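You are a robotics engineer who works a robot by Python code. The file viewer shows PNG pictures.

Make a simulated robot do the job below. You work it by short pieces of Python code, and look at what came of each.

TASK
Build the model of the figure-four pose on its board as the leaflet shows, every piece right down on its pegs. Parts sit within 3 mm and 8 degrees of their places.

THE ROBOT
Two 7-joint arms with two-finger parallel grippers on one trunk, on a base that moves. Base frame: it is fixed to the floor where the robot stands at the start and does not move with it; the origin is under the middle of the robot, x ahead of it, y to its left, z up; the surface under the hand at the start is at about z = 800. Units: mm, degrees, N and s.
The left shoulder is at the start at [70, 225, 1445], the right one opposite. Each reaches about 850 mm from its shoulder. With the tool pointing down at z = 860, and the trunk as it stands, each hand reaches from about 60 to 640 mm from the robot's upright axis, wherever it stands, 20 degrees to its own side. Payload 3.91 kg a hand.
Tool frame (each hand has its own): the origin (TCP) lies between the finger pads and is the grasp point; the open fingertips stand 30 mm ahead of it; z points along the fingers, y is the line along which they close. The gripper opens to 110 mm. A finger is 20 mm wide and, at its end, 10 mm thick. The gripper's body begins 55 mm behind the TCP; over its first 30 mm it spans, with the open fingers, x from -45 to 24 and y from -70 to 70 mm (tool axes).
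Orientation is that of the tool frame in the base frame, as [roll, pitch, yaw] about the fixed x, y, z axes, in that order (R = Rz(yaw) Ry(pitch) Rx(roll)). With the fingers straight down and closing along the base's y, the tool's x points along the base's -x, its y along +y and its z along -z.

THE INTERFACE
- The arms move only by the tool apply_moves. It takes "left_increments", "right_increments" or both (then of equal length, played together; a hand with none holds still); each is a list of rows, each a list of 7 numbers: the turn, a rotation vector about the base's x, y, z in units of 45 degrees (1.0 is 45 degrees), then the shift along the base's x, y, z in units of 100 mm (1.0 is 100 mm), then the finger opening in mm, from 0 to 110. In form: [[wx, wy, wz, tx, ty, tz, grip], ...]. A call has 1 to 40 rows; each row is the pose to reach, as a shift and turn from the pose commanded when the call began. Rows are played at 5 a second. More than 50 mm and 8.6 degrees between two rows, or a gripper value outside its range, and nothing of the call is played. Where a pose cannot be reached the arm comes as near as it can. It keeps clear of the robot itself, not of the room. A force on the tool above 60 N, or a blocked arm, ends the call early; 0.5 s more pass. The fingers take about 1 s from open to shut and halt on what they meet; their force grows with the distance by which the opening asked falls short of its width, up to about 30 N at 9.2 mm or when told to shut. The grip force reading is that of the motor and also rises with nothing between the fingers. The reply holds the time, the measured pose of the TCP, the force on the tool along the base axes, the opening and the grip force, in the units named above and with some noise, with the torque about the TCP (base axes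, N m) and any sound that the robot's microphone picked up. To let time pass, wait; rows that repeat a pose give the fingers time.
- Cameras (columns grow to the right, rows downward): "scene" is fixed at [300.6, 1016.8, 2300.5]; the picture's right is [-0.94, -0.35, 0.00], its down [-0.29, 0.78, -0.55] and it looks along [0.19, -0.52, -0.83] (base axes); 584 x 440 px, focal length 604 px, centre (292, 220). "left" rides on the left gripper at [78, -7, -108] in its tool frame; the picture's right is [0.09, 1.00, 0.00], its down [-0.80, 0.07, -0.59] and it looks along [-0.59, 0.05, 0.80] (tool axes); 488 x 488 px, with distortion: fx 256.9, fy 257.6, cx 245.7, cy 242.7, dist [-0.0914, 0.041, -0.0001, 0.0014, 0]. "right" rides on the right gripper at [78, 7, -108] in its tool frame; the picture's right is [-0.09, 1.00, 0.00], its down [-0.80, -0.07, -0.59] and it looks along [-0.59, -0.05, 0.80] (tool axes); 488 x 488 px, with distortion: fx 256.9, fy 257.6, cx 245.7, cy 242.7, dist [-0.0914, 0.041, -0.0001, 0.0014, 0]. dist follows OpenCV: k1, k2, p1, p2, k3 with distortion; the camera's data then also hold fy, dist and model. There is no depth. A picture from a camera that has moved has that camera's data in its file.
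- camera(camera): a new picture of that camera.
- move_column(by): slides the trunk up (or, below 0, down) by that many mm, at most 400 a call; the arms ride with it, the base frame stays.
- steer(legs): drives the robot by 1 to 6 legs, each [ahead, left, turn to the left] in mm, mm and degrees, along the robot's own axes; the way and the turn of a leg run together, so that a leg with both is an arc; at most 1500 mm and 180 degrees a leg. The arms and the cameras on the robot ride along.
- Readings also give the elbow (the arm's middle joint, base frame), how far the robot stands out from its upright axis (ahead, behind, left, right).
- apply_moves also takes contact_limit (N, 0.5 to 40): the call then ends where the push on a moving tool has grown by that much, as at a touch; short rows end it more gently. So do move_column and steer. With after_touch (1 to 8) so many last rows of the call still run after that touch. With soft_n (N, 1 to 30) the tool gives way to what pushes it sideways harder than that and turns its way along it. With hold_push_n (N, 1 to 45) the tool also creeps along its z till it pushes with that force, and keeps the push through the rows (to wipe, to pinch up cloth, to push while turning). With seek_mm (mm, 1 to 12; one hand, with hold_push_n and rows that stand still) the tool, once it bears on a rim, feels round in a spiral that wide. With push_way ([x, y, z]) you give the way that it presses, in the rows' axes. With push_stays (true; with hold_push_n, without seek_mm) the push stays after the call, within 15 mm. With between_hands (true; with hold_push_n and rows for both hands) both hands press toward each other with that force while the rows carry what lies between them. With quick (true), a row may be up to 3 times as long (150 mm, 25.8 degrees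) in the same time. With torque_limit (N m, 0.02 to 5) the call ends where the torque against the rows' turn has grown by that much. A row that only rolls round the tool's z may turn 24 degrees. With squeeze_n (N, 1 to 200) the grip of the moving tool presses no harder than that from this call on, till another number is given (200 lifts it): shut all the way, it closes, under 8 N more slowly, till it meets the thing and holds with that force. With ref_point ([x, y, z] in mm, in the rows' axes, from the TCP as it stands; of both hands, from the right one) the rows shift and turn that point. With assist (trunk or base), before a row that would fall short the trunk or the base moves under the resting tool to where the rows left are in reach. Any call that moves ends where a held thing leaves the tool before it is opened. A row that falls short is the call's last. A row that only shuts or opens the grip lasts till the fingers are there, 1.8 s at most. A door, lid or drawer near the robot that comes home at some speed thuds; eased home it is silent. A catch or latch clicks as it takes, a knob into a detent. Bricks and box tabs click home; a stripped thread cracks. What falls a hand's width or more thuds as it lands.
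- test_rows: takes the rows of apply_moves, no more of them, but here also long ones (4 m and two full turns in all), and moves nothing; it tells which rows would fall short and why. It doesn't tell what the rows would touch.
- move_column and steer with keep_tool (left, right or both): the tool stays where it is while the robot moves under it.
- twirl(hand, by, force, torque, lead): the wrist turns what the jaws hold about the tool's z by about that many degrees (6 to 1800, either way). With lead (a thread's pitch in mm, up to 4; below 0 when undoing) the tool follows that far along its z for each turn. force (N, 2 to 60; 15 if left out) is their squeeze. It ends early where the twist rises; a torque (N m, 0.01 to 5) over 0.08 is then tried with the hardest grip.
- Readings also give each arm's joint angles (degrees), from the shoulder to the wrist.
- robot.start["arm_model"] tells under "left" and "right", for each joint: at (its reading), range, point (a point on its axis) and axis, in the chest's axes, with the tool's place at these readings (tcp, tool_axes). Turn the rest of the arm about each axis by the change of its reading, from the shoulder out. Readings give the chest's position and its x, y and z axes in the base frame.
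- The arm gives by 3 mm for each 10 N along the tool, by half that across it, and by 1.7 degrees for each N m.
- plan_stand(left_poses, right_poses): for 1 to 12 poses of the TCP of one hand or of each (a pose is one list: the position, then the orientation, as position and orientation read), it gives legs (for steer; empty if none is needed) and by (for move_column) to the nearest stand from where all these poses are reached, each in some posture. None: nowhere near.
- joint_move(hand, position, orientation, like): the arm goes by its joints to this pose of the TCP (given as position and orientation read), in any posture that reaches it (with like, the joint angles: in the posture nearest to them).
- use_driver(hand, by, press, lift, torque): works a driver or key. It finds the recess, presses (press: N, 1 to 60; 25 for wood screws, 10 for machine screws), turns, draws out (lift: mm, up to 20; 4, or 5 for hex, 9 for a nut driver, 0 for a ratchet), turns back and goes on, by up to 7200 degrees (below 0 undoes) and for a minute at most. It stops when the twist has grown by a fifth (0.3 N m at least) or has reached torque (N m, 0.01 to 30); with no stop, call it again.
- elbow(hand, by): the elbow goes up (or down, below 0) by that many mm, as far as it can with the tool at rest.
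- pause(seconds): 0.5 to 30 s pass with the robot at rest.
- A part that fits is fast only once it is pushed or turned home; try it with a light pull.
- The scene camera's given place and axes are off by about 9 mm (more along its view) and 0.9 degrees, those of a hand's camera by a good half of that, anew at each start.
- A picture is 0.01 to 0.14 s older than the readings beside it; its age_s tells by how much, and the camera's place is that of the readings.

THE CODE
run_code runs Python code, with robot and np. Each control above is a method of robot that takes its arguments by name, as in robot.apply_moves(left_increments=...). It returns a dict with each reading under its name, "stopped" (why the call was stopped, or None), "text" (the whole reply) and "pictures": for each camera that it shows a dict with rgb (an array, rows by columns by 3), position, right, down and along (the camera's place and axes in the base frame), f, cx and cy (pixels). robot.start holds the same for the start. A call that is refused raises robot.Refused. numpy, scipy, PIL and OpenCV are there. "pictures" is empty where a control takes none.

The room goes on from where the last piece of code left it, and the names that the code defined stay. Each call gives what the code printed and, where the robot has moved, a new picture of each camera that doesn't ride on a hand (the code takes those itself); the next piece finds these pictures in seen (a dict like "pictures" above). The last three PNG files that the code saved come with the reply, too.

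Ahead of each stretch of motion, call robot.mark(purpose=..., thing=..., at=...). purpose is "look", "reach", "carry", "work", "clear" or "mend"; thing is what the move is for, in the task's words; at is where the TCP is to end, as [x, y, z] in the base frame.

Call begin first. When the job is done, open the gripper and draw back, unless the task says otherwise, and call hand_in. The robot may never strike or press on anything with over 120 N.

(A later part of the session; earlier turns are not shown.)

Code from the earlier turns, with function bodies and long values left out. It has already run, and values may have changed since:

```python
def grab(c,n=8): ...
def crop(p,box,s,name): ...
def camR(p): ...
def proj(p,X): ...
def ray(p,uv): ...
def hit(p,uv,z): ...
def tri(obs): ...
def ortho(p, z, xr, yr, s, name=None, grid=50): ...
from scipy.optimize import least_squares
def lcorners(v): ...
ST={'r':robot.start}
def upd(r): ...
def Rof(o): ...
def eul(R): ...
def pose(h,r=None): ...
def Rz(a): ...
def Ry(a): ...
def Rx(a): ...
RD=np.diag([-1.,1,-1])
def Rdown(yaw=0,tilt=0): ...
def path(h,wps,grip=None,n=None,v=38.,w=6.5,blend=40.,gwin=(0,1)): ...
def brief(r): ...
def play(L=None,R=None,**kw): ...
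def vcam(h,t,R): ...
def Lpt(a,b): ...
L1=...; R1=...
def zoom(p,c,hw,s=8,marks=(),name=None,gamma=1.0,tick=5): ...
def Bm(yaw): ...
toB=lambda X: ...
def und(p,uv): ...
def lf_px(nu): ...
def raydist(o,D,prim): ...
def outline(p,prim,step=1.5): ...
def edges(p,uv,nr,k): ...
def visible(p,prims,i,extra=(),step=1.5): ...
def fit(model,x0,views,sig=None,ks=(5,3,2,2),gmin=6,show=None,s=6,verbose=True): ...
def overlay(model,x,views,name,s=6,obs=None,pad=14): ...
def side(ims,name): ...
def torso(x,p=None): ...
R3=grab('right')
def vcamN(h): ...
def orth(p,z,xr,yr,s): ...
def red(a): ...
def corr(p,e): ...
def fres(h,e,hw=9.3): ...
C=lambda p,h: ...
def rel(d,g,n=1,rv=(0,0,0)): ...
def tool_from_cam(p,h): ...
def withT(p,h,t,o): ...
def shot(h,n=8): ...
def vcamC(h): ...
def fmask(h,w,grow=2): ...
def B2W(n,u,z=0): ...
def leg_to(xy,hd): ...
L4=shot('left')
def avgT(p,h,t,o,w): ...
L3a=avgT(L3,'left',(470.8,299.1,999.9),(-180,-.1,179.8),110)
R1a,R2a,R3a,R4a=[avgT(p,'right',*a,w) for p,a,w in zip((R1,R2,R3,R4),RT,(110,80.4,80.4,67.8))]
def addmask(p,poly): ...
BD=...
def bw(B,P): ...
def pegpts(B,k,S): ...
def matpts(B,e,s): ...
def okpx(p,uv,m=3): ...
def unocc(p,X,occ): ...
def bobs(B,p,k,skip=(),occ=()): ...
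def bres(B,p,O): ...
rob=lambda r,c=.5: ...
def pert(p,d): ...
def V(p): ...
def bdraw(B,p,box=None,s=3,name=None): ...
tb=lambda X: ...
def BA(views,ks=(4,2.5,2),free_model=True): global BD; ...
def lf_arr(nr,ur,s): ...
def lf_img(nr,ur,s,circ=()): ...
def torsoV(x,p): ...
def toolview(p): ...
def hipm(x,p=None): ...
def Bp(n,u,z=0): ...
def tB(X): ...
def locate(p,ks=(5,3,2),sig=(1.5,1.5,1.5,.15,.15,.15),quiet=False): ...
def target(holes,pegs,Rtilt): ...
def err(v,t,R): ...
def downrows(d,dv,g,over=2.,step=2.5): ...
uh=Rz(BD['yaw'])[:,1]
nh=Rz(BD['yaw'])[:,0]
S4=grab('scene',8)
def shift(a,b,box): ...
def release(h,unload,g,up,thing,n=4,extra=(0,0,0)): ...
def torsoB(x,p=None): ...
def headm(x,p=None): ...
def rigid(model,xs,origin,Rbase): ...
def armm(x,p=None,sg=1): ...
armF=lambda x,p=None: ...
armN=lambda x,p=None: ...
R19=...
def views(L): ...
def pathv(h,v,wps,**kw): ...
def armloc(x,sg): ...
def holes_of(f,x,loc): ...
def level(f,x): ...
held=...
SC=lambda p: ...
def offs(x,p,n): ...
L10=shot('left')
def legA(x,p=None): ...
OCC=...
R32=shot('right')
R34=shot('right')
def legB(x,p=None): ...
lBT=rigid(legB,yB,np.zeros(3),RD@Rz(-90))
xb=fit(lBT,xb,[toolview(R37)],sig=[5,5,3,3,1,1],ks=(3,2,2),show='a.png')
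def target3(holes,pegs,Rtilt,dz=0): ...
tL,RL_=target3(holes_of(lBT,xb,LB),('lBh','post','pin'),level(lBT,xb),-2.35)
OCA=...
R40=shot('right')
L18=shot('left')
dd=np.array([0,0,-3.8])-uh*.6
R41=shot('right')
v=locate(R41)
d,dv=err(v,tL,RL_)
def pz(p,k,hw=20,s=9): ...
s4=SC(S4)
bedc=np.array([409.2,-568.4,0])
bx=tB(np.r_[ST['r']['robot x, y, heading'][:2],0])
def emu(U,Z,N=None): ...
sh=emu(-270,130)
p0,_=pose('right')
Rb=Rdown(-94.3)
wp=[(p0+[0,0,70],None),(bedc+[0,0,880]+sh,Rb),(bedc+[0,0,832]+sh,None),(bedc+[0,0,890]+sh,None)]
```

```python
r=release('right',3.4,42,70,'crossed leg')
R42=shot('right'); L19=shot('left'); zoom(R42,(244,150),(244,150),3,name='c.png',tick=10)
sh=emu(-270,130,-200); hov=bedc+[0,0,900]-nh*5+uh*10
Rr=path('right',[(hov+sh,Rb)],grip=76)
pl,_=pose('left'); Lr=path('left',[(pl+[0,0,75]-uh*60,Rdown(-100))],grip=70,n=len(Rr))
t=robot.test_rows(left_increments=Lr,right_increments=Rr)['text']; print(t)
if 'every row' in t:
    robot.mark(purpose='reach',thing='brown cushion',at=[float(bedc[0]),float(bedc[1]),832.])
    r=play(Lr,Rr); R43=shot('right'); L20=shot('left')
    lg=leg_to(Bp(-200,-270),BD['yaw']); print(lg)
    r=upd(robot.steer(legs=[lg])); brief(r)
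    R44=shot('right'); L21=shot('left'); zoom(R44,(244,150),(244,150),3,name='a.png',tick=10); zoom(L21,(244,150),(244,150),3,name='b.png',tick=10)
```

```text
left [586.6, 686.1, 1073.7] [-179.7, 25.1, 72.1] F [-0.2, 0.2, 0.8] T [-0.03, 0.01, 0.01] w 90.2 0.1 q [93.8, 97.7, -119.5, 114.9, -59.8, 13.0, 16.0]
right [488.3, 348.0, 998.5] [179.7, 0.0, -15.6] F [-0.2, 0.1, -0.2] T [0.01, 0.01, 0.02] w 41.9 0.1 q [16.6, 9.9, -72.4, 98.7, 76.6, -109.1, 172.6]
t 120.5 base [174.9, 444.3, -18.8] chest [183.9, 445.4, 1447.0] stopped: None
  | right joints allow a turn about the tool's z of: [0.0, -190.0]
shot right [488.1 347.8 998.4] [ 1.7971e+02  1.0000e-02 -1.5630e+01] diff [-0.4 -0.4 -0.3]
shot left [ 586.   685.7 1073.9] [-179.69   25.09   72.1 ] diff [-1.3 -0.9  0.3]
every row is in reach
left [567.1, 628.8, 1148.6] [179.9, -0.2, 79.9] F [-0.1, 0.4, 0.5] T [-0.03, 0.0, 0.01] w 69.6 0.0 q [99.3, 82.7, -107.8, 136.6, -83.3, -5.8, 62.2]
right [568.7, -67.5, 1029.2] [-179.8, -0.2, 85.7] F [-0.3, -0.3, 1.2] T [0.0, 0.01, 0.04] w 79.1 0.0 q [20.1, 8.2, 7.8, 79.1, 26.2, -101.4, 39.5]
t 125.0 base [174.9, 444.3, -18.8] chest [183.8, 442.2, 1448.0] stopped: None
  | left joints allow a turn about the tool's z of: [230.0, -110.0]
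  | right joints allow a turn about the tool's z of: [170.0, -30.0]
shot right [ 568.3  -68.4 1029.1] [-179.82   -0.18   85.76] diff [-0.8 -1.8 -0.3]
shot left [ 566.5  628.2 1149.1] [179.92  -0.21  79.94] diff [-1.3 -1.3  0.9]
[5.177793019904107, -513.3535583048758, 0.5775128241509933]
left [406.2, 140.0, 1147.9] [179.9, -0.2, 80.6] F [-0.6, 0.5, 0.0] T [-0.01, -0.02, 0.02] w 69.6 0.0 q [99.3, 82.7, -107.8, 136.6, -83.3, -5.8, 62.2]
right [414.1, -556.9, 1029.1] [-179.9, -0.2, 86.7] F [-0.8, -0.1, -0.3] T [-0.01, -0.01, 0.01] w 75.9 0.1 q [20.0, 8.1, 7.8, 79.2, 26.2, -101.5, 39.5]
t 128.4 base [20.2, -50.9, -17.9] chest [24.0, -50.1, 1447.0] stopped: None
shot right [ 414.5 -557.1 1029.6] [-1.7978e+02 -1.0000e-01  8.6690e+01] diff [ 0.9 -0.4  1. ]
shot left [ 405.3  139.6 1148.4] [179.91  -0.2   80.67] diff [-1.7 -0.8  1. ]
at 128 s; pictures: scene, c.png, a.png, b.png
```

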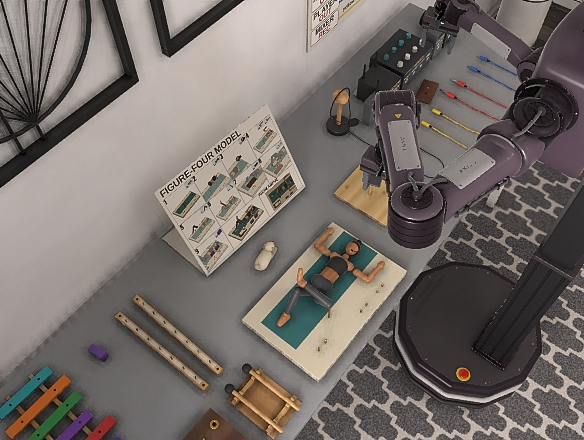

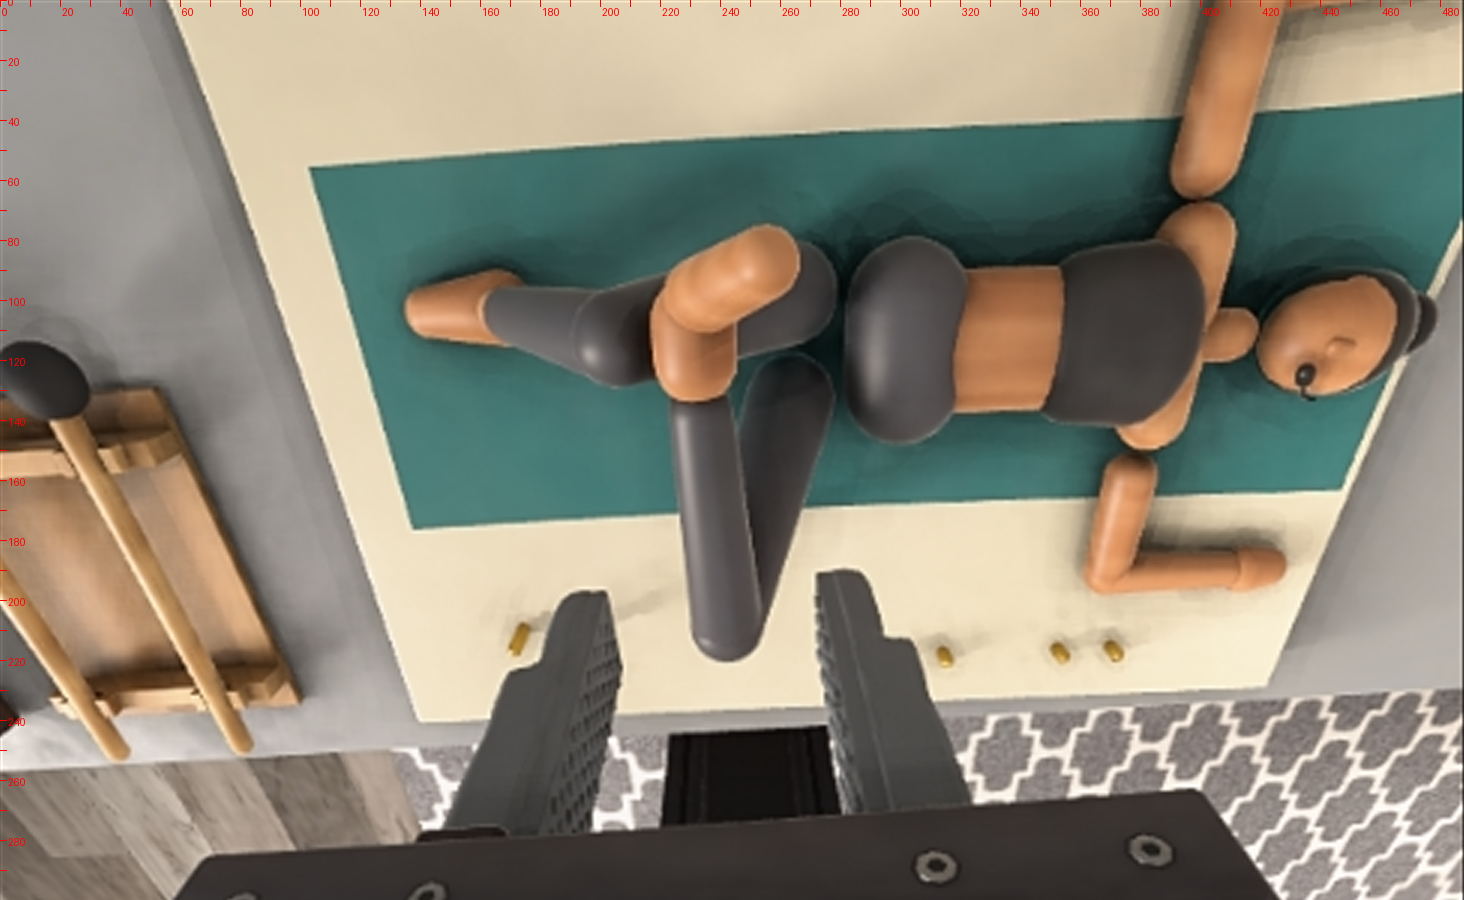

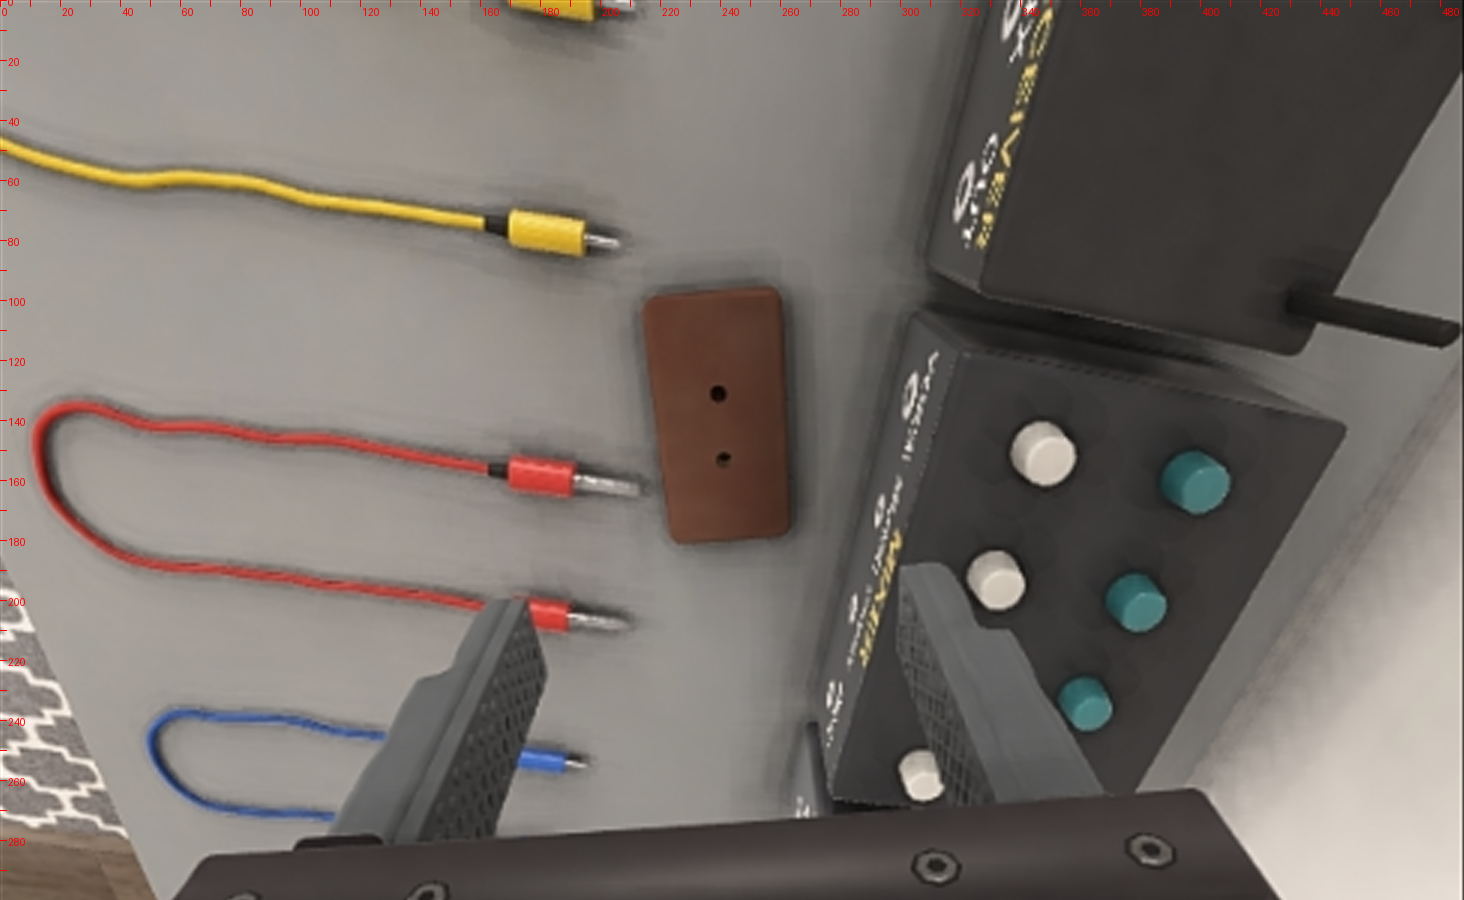

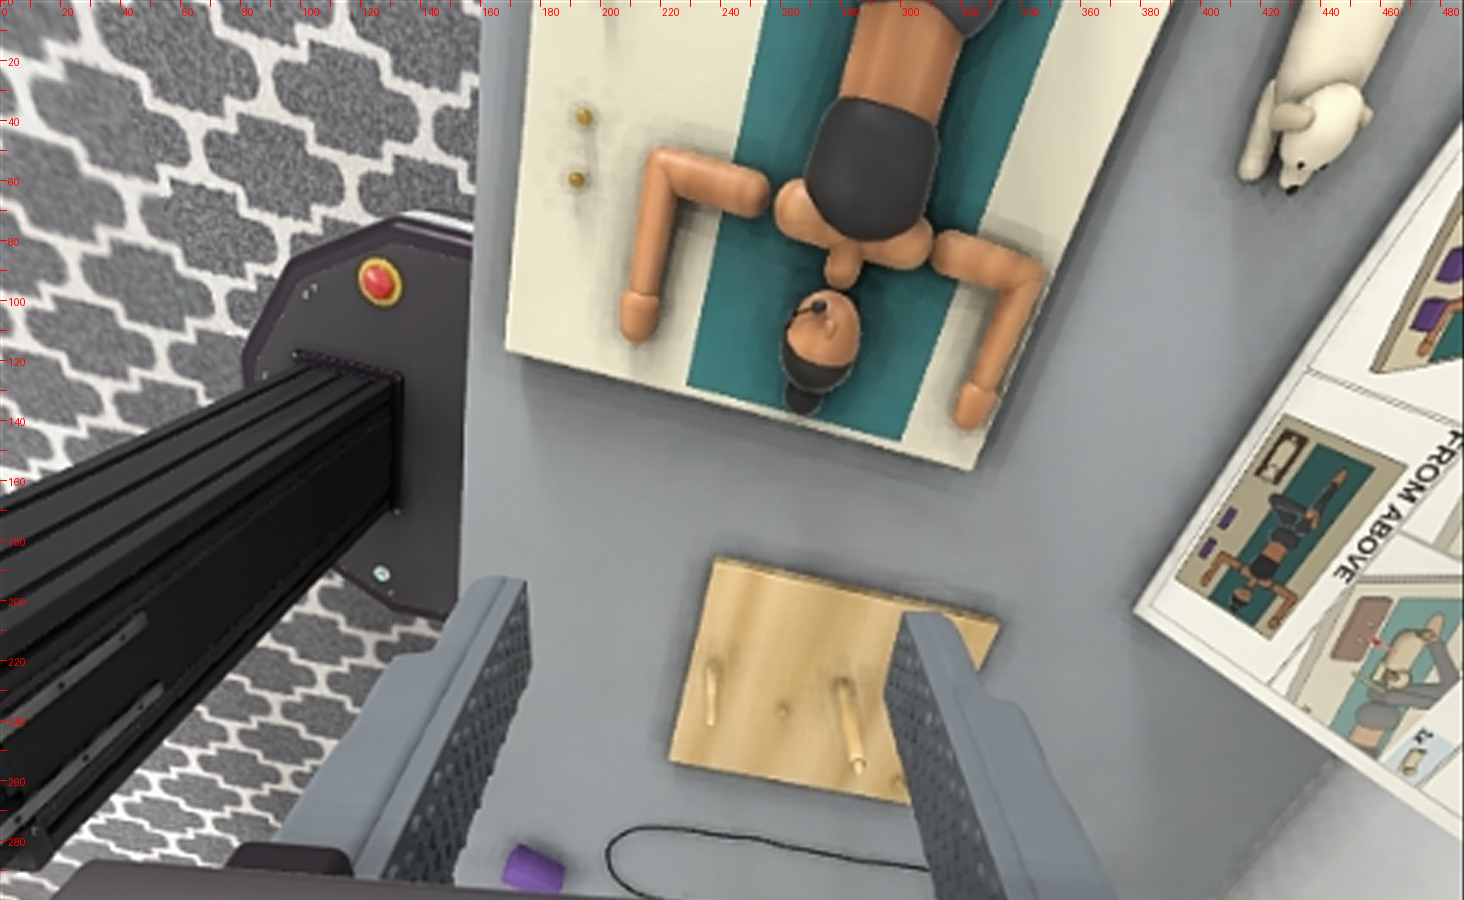

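```python
v44=V(R44); s4=SC(S4)
print('mixer bottom',tB(hit(v44,[(305,104),(290,155),(271,230)],800)).round(1).tolist())
print('rx bottom',tB(hit(v44,[(308.5,88),(321,2)],800)).round(1).tolist())
for nm,a,b in (('mixer top corner',(321.5,117.5),(402,74)),('rx top corner',(327,96),(400,78)),('knob',(348,151),(399.5,62.3))):
    X,e=tri([(v44,a),(s4,b)]); print(nm,tB(X).round(1),X[2].round(1),e)
print('holes',hit(v44,[(239.3,131),(241.2,152.8)],811))
r=upd(robot.move_column(by=-130)); brief(r)
R45=shot('right'); zoom(R45,(244,150),(244,150),3,name='a.png',tick=10)
```

```text
mixer bottom [[407.6, -587.3, -22.4], [406.1, -651.1, -22.4], [408.2, -773.0, -22.4]]
rx bottom [[406.7, -569.9, -22.4], [395.8, -494.2, -22.4]]
mixer top corner [ 410.5 -587.1   61.4] 883.9 [array([3.5, 0.1]), array([0.8, 0.5])]
rx top corner [ 408.2 -569.1   59.3] 881.7 [array([1.5, 0.1]), array([0.3, 0.2])]
knob [ 438.8 -608.3   81.1] 903.6 [array([3.3, 0.7]), array([0.7, 0.6])]
holes [[ 411.69704658 -552.99129033  811.        ]
 [ 409.82670171 -580.04467449  811.        ]]
left [403.5, 138.1, 1019.4] [179.9, -0.2, 80.6] F [-0.7, -0.6, 0.0] T [0.01, -0.01, -0.02] w 69.6 0.0 q [99.8, 82.7, -108.3, 136.6, -83.2, -5.8, 62.2]
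right [414.0, -559.4, 900.3] [-179.9, -0.2, 86.7] F [0.3, 0.0, 0.3] T [0.03, -0.01, 0.0] w 75.9 0.0 q [20.1, 8.1, 7.9, 79.1, 25.6, -101.4, 40.0]
t 130.6 base [20.1, -51.2, -17.9] chest [22.6, -52.3, 1317.9] stopped: None
shot right [ 414.5 -559.3  900.4] [-1.7986e+02 -1.5000e-01  8.6670e+01] diff [1.  0.1 0.2]
at 131 s; pictures: scene, a.png
```

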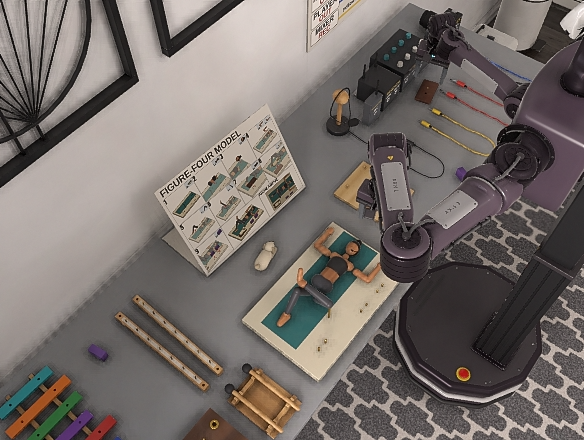

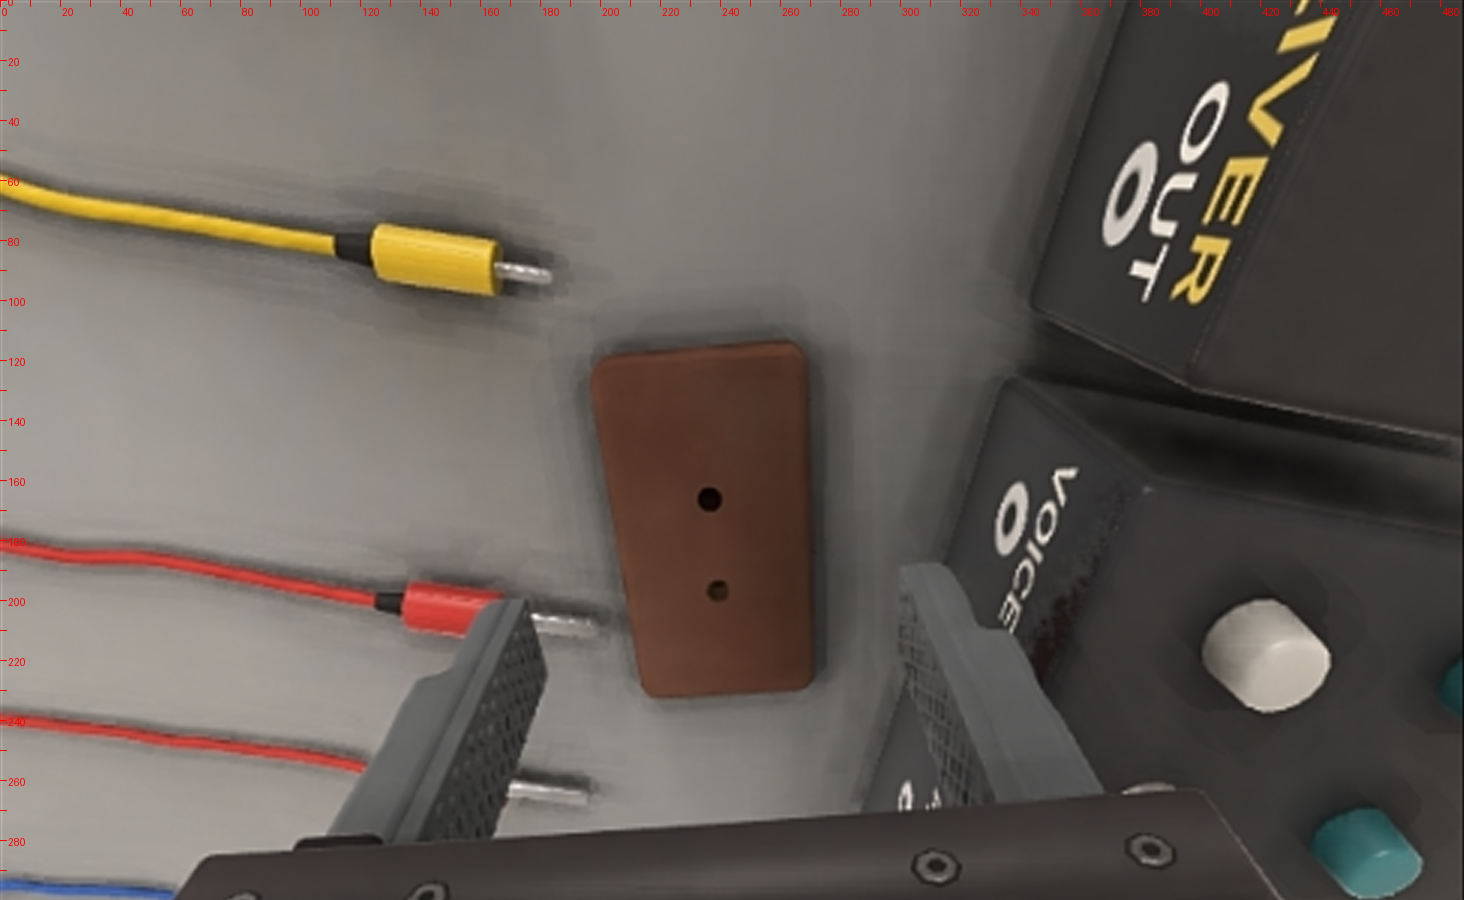

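```python
v45=V(R45)
X,e=tri([(v44,(321.5,117.5)),(v45,(382.5,163))]); print('mixer top corner',tB(X).round(1),X[2].round(1),e)
print('mixer bottom',tB(hit(v45,[(336,126),(315,188),(288,268)],800)).round(1).tolist())
def fitcurve(cm,x0,vs,sig,ks=(3,2,2),gmin=5,show=None,s=6):
    """cm(x,p)-> list of (N,3) point rows"""
    x0=np.array(x0,float); x=x0.copy()
    for k in ks:
        O=[]
        for p in vs:
            o=[]
            for c in cm(x,p):
                uv=proj(p,c); tg=np.gradient(uv,axis=0); nr=np.c_[tg[:,1],-tg[:,0]]; nr/=np.linalg.norm(nr,axis=1,keepdims=True)+1e-9
                e,g=edges(p,uv,nr,k); m=okpx(p,uv,2)&(g>gmin)&unocc(p,c,p.get('occ2',())); o.append((m,e,nr))
            O.append(o)
        def res(x):
            r=[((proj(p,c[m])-e[m])*nr[m]).sum(1) for p,o in zip(vs,O) for c,(m,e,nr) in zip(cm(x,p),o) if m.any()]
            return np.r_[rob(np.concatenate(r),max(.5,k/4)),(x-x0)/np.array(sig)]
        sol=least_squares(res,x); x=sol.x
    print('x',np.round(x,2).tolist(),'rms',round(float(np.sqrt(np.mean(sol.fun**2))),2),'n',len(sol.fun))
    if show:
        ims=[]
        for p in vs:
            M=[proj(p,c) for c in cm(x,p)]; U=np.clip(np.vstack(M),0,487); lo=U.min(0)-12; hi=U.max(0)+12; hw=(hi-lo)/2
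            ims.append(zoom(p,(lo+hi)/2,hw,min(s,1500/len(vs)/(2*hw[0]),1000/(2*hw[1])),marks=M,gamma=.65))
        side(ims,show)
    return x
tt=np.linspace(0,2*np.pi,25); circ=np.c_[np.cos(tt),np.sin(tt),0*tt]; ll=np.linspace(-1,1,30)
def bedm(x,p=None):
    X,Y,Z,yaw,sp,rh,hw=x[:7]; off=offs(x,p,7); Rm=Rz(yaw); o=np.array([X,Y,Z])+off
    return [o+(circ*rh+[s*sp/2,0,0])@Rm.T for s in(-1,1)]+[o+np.c_[ll*42,0*ll+s*hw,0*ll-3]@Rm.T for s in(-1,1)]
Vs=views([R44,R45,R1a,R3a])
xD=fitcurve(bedm,np.r_[410.5,-567,811,-94.2,28.1,3.3,27,np.zeros(12)],Vs,[9,9,9,5,1,1,3]+[.8]*12,ks=(5,3,2,2),show='a.png')
```

```text
mixer top corner [ 406.1 -587.2   65.1] 887.5 [array([-0.1,  0.1]), array([ 0.2, -0.2])]
mixer bottom [[407.9, -587.7, -22.4], [408.2, -641.6, -22.4], [409.6, -739.1, -22.4]]
x [410.99, -568.58, 807.98, -94.11, 27.88, 3.28, 28.23, -0.42, 0.7, -0.13, 0.14, -0.02, -0.21, -0.31, -0.49, 0.4, 0.59, -0.2, -0.08] rms 0.32 n 378
at 131 s; pictures: a.png
```

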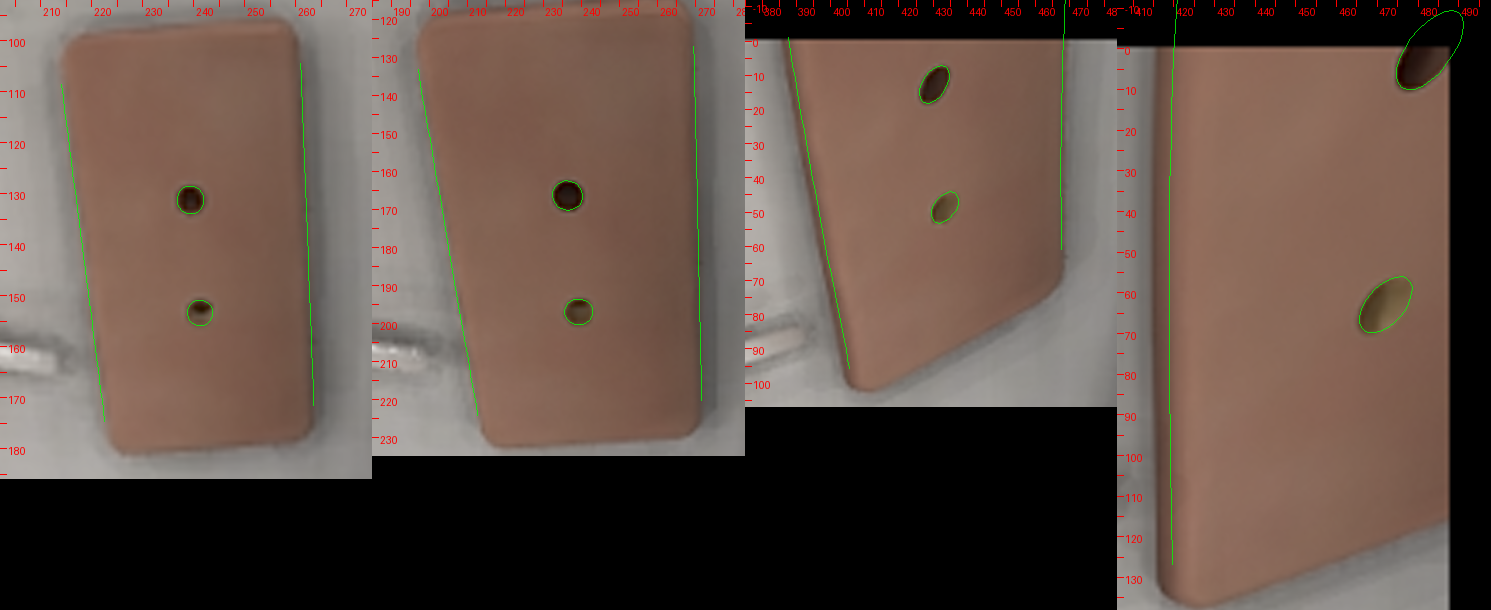

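```python
pc=vcamC('right')
for uv in ((68,284),(400,262),(434,310),(427,320),(487,345),(34,332),(20,352),(0,372)):
    d=ray(pc,uv)[0]
    print(uv,'x=24',(pc['position']+d*(24-pc['position'][0])/d[0]).round(),'x=16',(pc['position']+d*(16-pc['position'][0])/d[0]).round())
zoom(L18,(235,300),(70,60),7,name='a.png',gamma=.6)
S6=grab('scene',8); zoom(S6,(440,50),(45,45),10,name='b.png',gamma=.6)
```

```text
(68, 284) x=24 [ 24. -53. -56.] x=16 [ 16. -62. -47.]
(400, 262) x=24 [ 24.  54. -56.] x=16 [ 16.  60. -47.]
(434, 310) x=24 [ 24.  54. -74.] x=16 [ 16.  60. -68.]
(427, 320) x=24 [ 24.  50. -77.] x=16 [ 16.  56. -71.]
(487, 345) x=24 [ 24.  59. -84.] x=16 [ 16.  66. -80.]
(34, 332) x=24 [ 24. -52. -74.] x=16 [ 16. -61. -68.]
(20, 352) x=24 [ 24. -52. -80.] x=16 [ 16. -61. -75.]
(0, 372) x=24 [ 24. -53. -85.] x=16 [ 16. -62. -80.]
at 131 s; pictures: a.png, b.png
```

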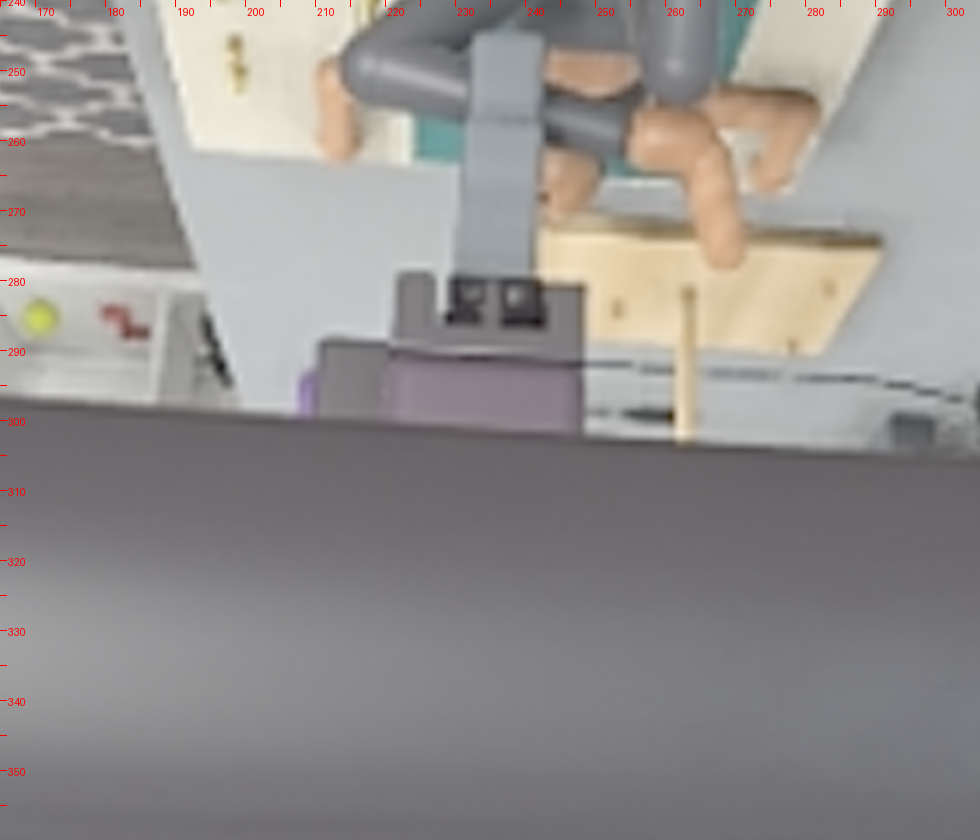

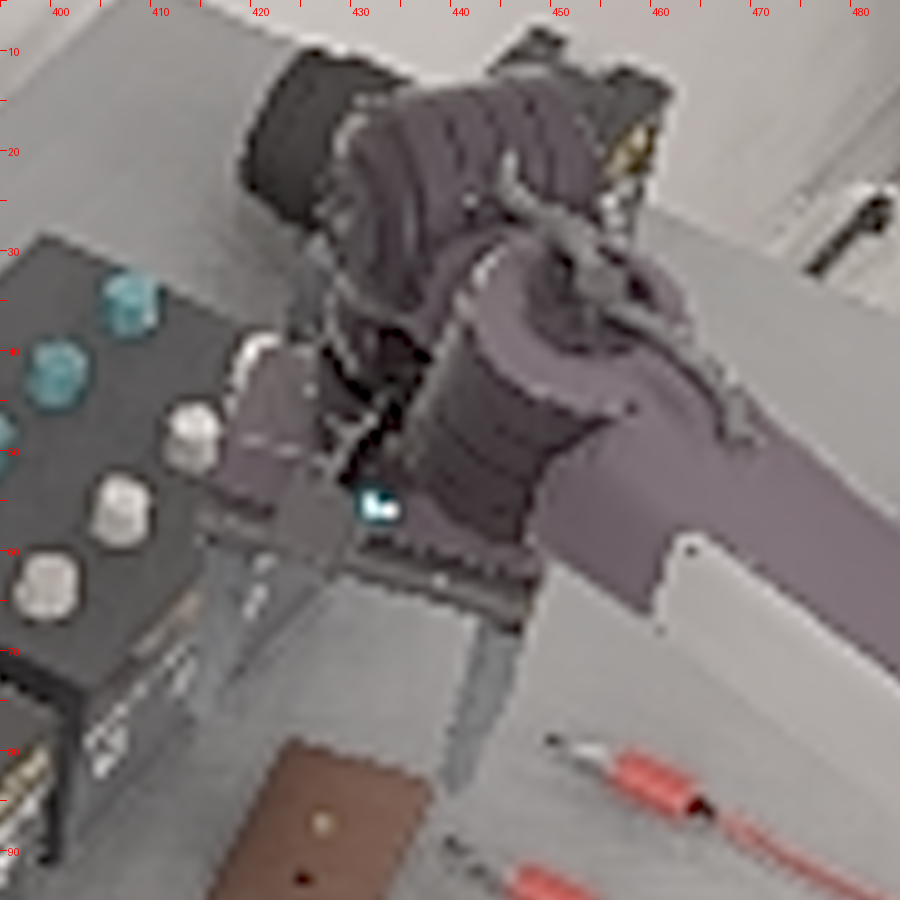

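```python
gD=np.r_[xD[:2]+xD[10:12],0]; RDn=Rdown(xD[3])
robot.mark(purpose='reach',thing='brown cushion',at=[float(gD[0]),float(gD[1]),832.])
r=play(None,pathv('right',V(R45),[(gD+[0,0,868],RDn),(gD+[0,0,832.3],None)],grip=70,n=8,blend=10,gwin=(0,.4)))
R46=shot('right')
def bedT(x,p=None):
    Rm=RD@Rz(x[3]); o=x[:3]
    return [o+(circ*xD[5]+[s*xD[4]/2,0,0])@Rm.T for s in(-1,1)]+[o+np.c_[ll*42,0*ll+s*xD[6],0*ll-3]@Rm.T for s in(-1,1)]
xd=fitcurve(bedT,[0,0,R46['t'][2]-xD[2],0],[toolview(R46)],[5,5,2,3],ks=(5,3,2),show='a.png')
if abs(xd[1])<3 and r['stopped'] is None:
    d=R46['R']@np.array([0,xd[1],0]); r=play(None,rel(d,0,1),squeeze_n=24)
    R47=shot('right'); xd=fitcurve(bedT,xd*[1,0,1,0],[toolview(R47)],[5,5,2,3],ks=(4,3,2),show='b.png')
```

```text
left [403.7, 138.2, 1018.9] [179.9, -0.2, 80.6] F [0.1, 1.0, -0.2] T [0.01, 0.0, 0.01] w 69.6 0.0 q [99.7, 82.6, -108.3, 136.6, -83.2, -5.8, 62.2]
right [410.5, -565.7, 831.4] [-179.6, -0.1, 86.1] F [0.6, 0.1, 0.2] T [0.01, -0.02, -0.03] w 70.1 0.0 q [20.7, 4.9, 12.9, 68.4, 24.0, -89.9, 38.0]
t 132.4 base [20.1, -51.2, -17.9] chest [22.9, -52.2, 1317.8] stopped: None
  | right joints allow a turn about the tool's z of: [260.0, -330.0]
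shot right [ 409.7 -566.7  832. ] [-1.7958e+02 -9.0000e-02  8.6120e+01] diff [-1.6 -2.1  1.2]
x [-2.12, 1.53, 24.52, -0.46] rms 0.21 n 114
left [403.7, 138.3, 1018.9] [179.9, -0.2, 80.6] F [-0.1, -0.5, 0.3] T [0.0, 0.0, 0.03] w 69.6 0.1 q [99.7, 82.6, -108.3, 136.6, -83.2, -5.8, 62.2]
right [410.8, -567.4, 831.3] [-179.8, -0.2, 85.8] F [-0.2, 0.8, 0.1] T [0.02, 0.0, 0.0] w 55.7 22.4 q [21.1, 4.8, 13.1, 67.9, 24.1, -89.6, 38.1]
t 133.2 base [20.1, -51.2, -17.9] chest [22.8, -52.2, 1317.8] stopped: None
  | right joints allow a turn about the tool's z of: [260.0, -330.0]
shot right [ 411.4 -567.6  831.6] [-1.798e+02 -1.700e-01  8.574e+01] diff [ 1.2 -0.4  0.5]
x [-1.49, 0.04, 23.67, -0.09] rms 0.22 n 92
at 133 s; pictures: scene, a.png, b.png
```

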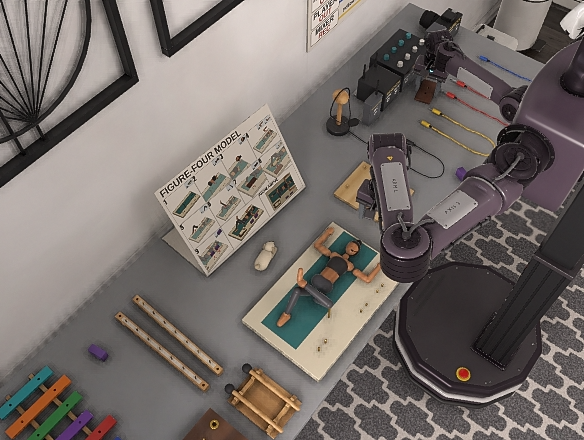

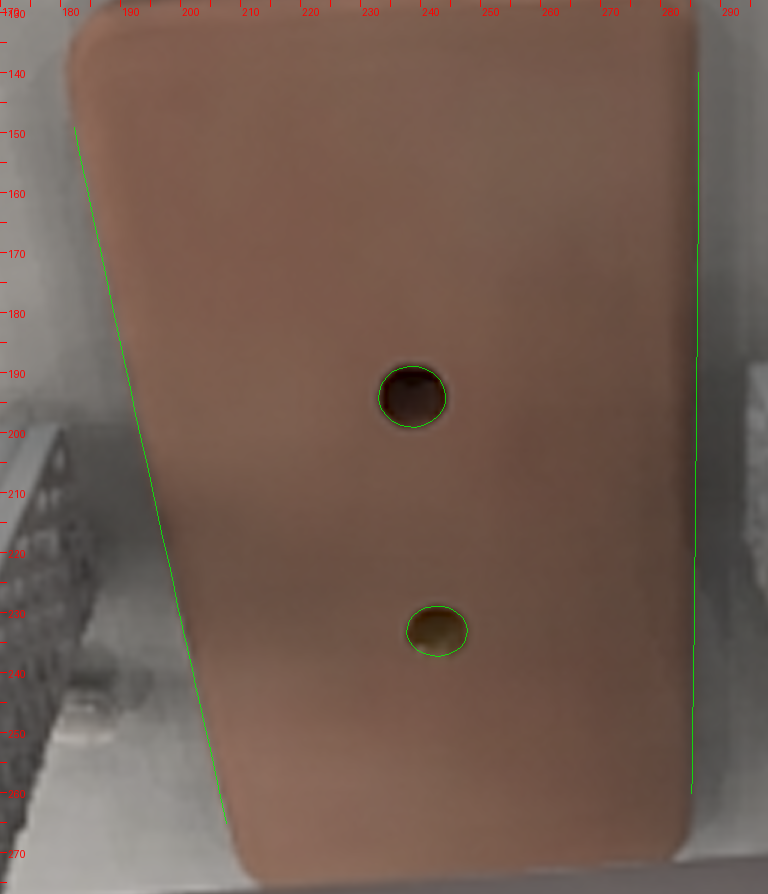

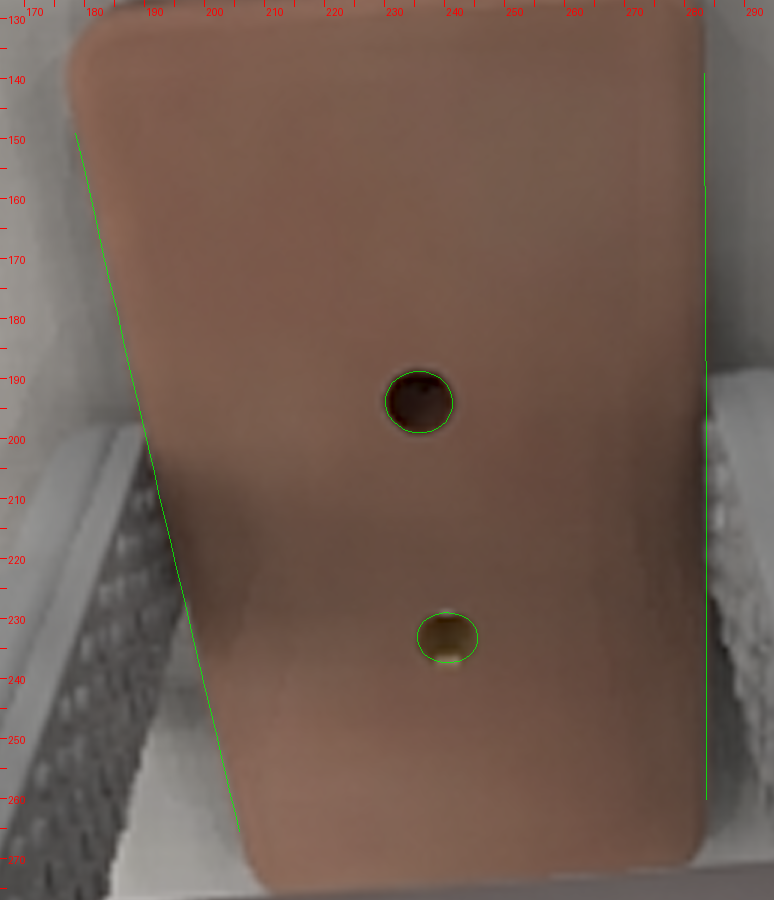

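```python
for p in (L21,): p['occ']=OCC; locate(p)
Xt,e=tri([(V(R34),(393,155)),(V(L4),(79,184.5)),(V(R19),(52,169.5))]); print('tail',Xt,e)
Xh,e=tri([(V(R34),(392,214)),(V(R19),(108.5,149.5)),(V(L21),(440,41))]); print('head',Xh,e)
def dogm(x,p=None):
    X,Y,Z,yaw,zb,rb,Lb,rb2,zb2,ah,zh,rh,at,zt,rt,at2,zt2,rt2,ap1,ap2,bp,zp,rp=x[:23]; off=offs(x,p,23)
    T=lambda a,b,z:np.array([X,Y,Z])+Rz(yaw)@np.array([a,b,z])+off      # origin: under the rump's centre, a toward the head
    pr=[(T(0,0,zb),rb,T(Lb,0,zb2),rb2),(T(ah,0,zh),rh,T(ah+.01,0,zh),rh),(T(at,0,zt),rt,T(at2,0,zt2),rt2)]+[(T(ap1,s*bp,zp),rp,T(ap2,s*bp,zp),rp) for s in(-1,1)]
    ex=[(T(ah-3,s*12,zh+4),6,T(ah-3,s*15,zh-8),6.5) for s in(-1,1)]+[(T(ah+10,0,zh-3),7.5,T(ah+20,0,zh-3),6.5)]
    return pr,ex
yw=np.degrees(np.arctan2(*(Xh-Xt)[1::-1])); o=Xt+Rz(yw)@np.array([26,0,0]); print(yw,np.linalg.norm((Xh-Xt)[:2]))
xG0=np.r_[o[:2],800,yw,14,17.5,30,17,14,np.linalg.norm((Xh-Xt)[:2])-26,Xh[2]-800,14.5,-17,Xt[2]-808,5.5,-26,Xt[2]-800,6.5,40,64,11,5,6.5]
Vs=views([R34,R32,R19,L4,L21,L3a])
xG=fit(dogm,np.r_[xG0,np.zeros(18)],Vs,sig=[5,5,.01,4]+[3]*19+[.3]*18,ks=(5,3,2,2))
overlay(dogm,xG,Vs[:3],'a.png',6); overlay(dogm,xG,Vs[3:],'b.png',6)
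lf_img((10,85),(260,385),10).save('c.png')
```

```text
locate d [ 0.5   0.32  0.95 -0.01 -0.02  0.05] sd [0.75 0.74 0.57 0.13 0.13 0.08] mad 0.08 [0, 1, 2, 'b1a', 'b1b']
tail [683.89093574 289.70299841 829.56121693] [array([-0.3,  0.6]), array([1. , 0.7]), array([0.3, 0.5])]
head [677.57424192 215.80195494 826.72803716] [array([-0.5, -1. ]), array([0.1, 0.9]), array([0.6, 1.2])]
-94.8854837458501 74.17051197064794
x [682.12, 268.66, 800.0, -95.18, 11.42, 18.27, 31.58, 17.43, 11.75, 53.27, 25.01, 14.18, -17.09, 21.92, 4.74, -21.21, 30.36, 6.83, 39.17, 65.4, 10.98, 2.55, 6.04, 0.02, 0.18, -0.09, -0.17, 0.26, -0.3, -0.16, -0.09, -0.04, -0.05, -0.1, 0.08, 0.21, -0.09, 0.13, 0.15, -0.15, 0.14] rms 0.23 n 704
at 133 s; pictures: a.png, b.png, c.png
```

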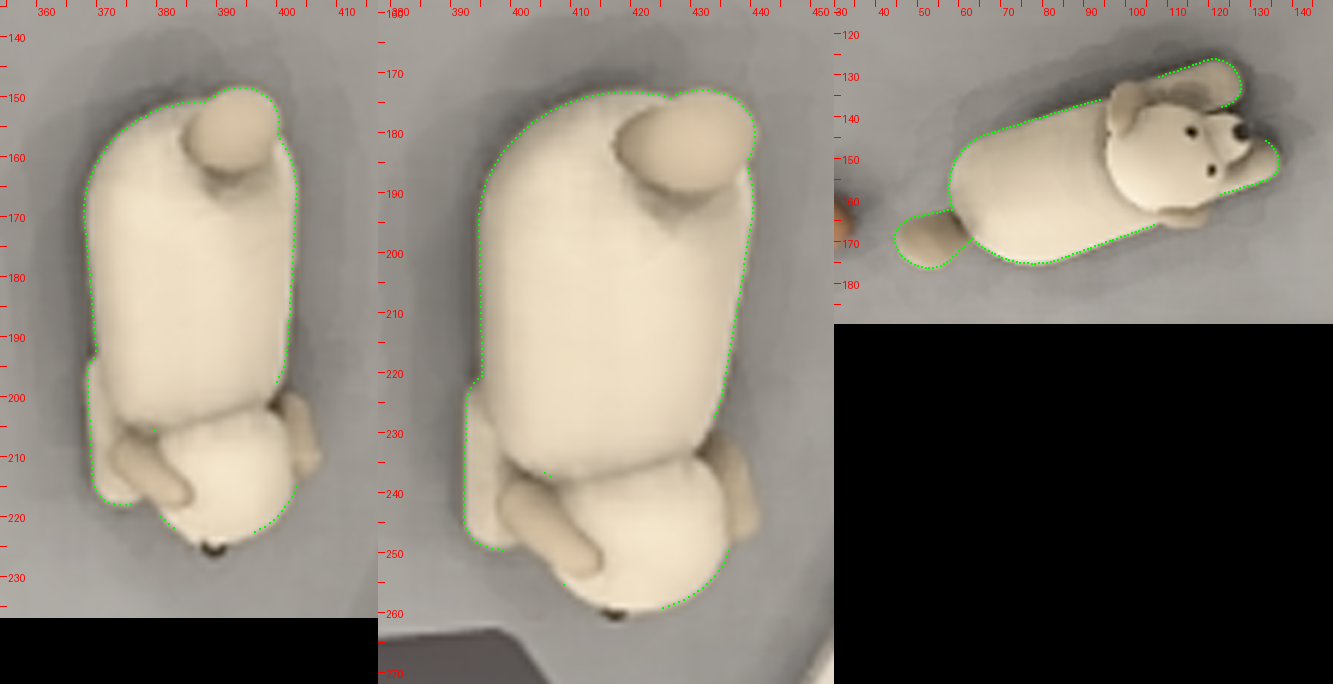

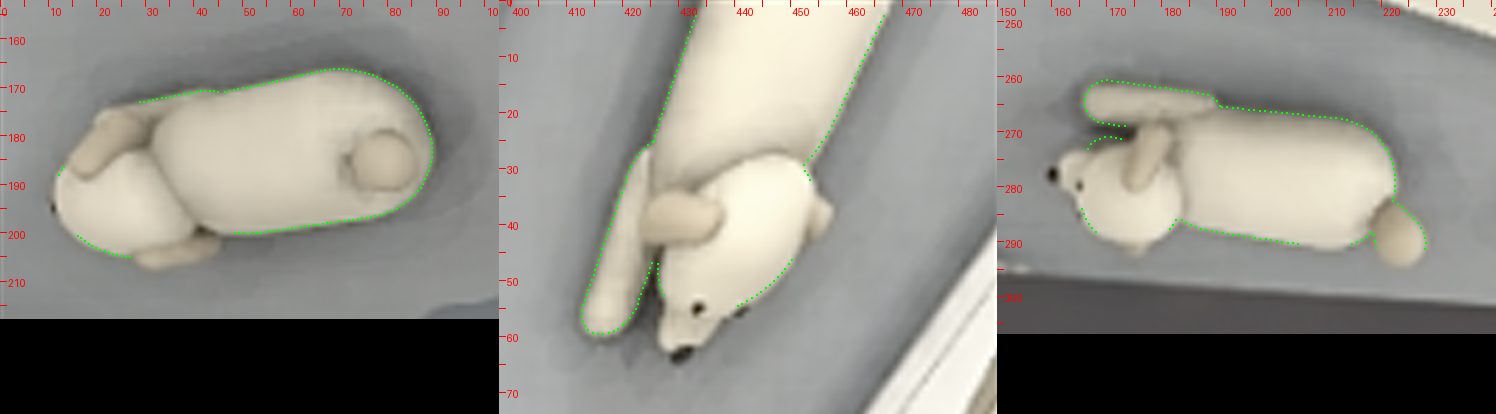

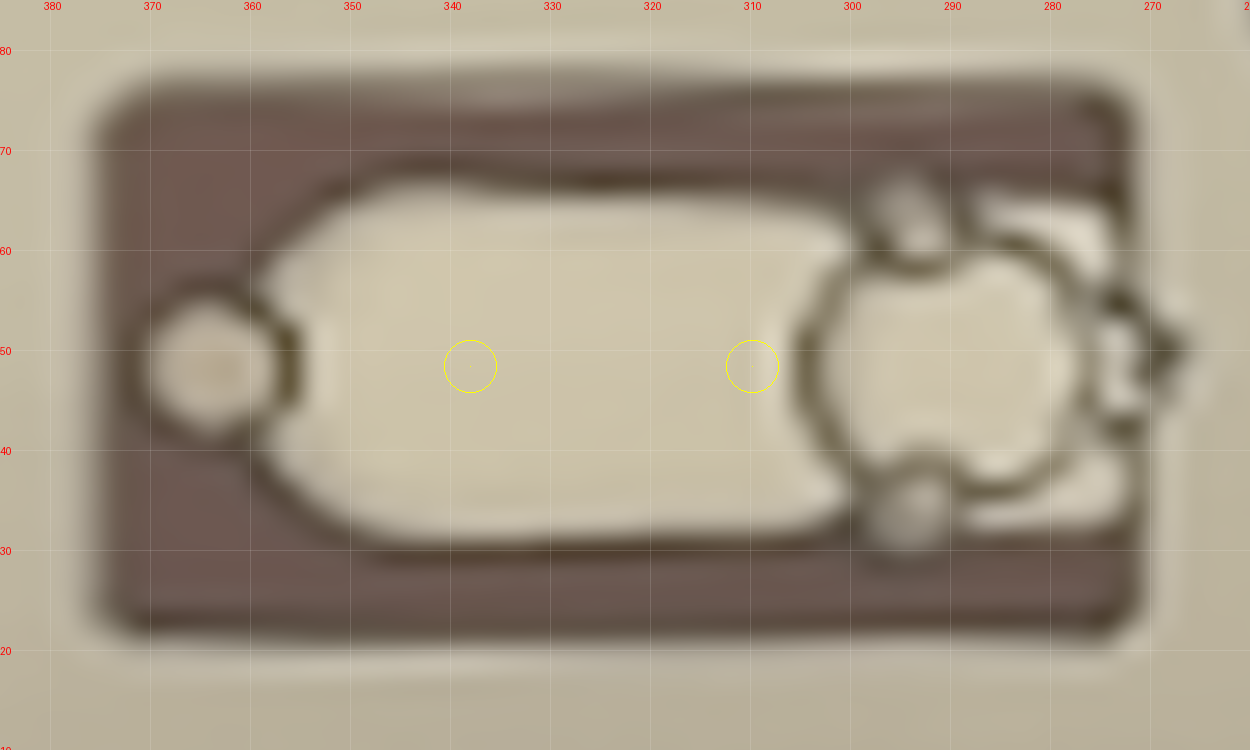

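```python
bx=tB(np.r_[ST['r']['robot x, y, heading'][:2],0]); print(bx)
gG=np.r_[xG[:2],0]+Rz(xG[3])@np.array([17,0,0]); RG=Rdown(xG[3]); print(tB(gG))
R90=Rdown(BD['yaw']-90)
pr,_=pose('right')
for U1,U2 in ((110,260),(150,230),(190,190)):
    s1=emu(U1,0,-200); s2=emu(U2,0,-200)
    wl=[(gG+[0,0,900]+s1,RG),(gG+[0,0,832]+s1,None),(gG+[0,0,900]+s1,None),(Bp(250,420,90)+s2,R90),(Bp(48,340,80)+s2,None),(Bp(48,327,40)+s2,None)]
    print(U1,U2,'L',robot.test_rows(left_increments=path('left',wl,n=40))['text'][:250])
    wr=[(pr+[0,0,60]-nh*30,None),(Bp(10,U2-40,80)+s2,R90),(Bp(10,324,80)+s2,None),(Bp(48,325,60)+s2,None),(Bp(48,325,30)+s2,None),(Bp(48,325,90)+s2,None)]
    Lr=path('left',[(Bp(300,420,130)+s2,R90)],n=15); Lr+=[Lr[-1]]*25
    print(U1,U2,'R',robot.test_rows(right_increments=path('right',wr,n=40),left_increments=Lr)['text'][:250])
print('block1',tB(hit(SC(S4),(462.5,175),816)),'block2',tB(hit(SC(S4),(98,352.5),816)))
```

```text
[-194.6805572  -275.68657198 -822.44076142]
[ 337.95384412  218.58811589 -822.44076142]
110 260 L every row is in reach
110 260 R every row is in reach
150 230 L every row is in reach
150 230 R every row is in reach
190 190 L every row is in reach
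190 190 R every row is in reach
block1 [  52.4845052  -398.65957026   -6.44076142] block2 [486.36507354 700.83591242  -6.44076142]
at 133 s; pictures: scene
```

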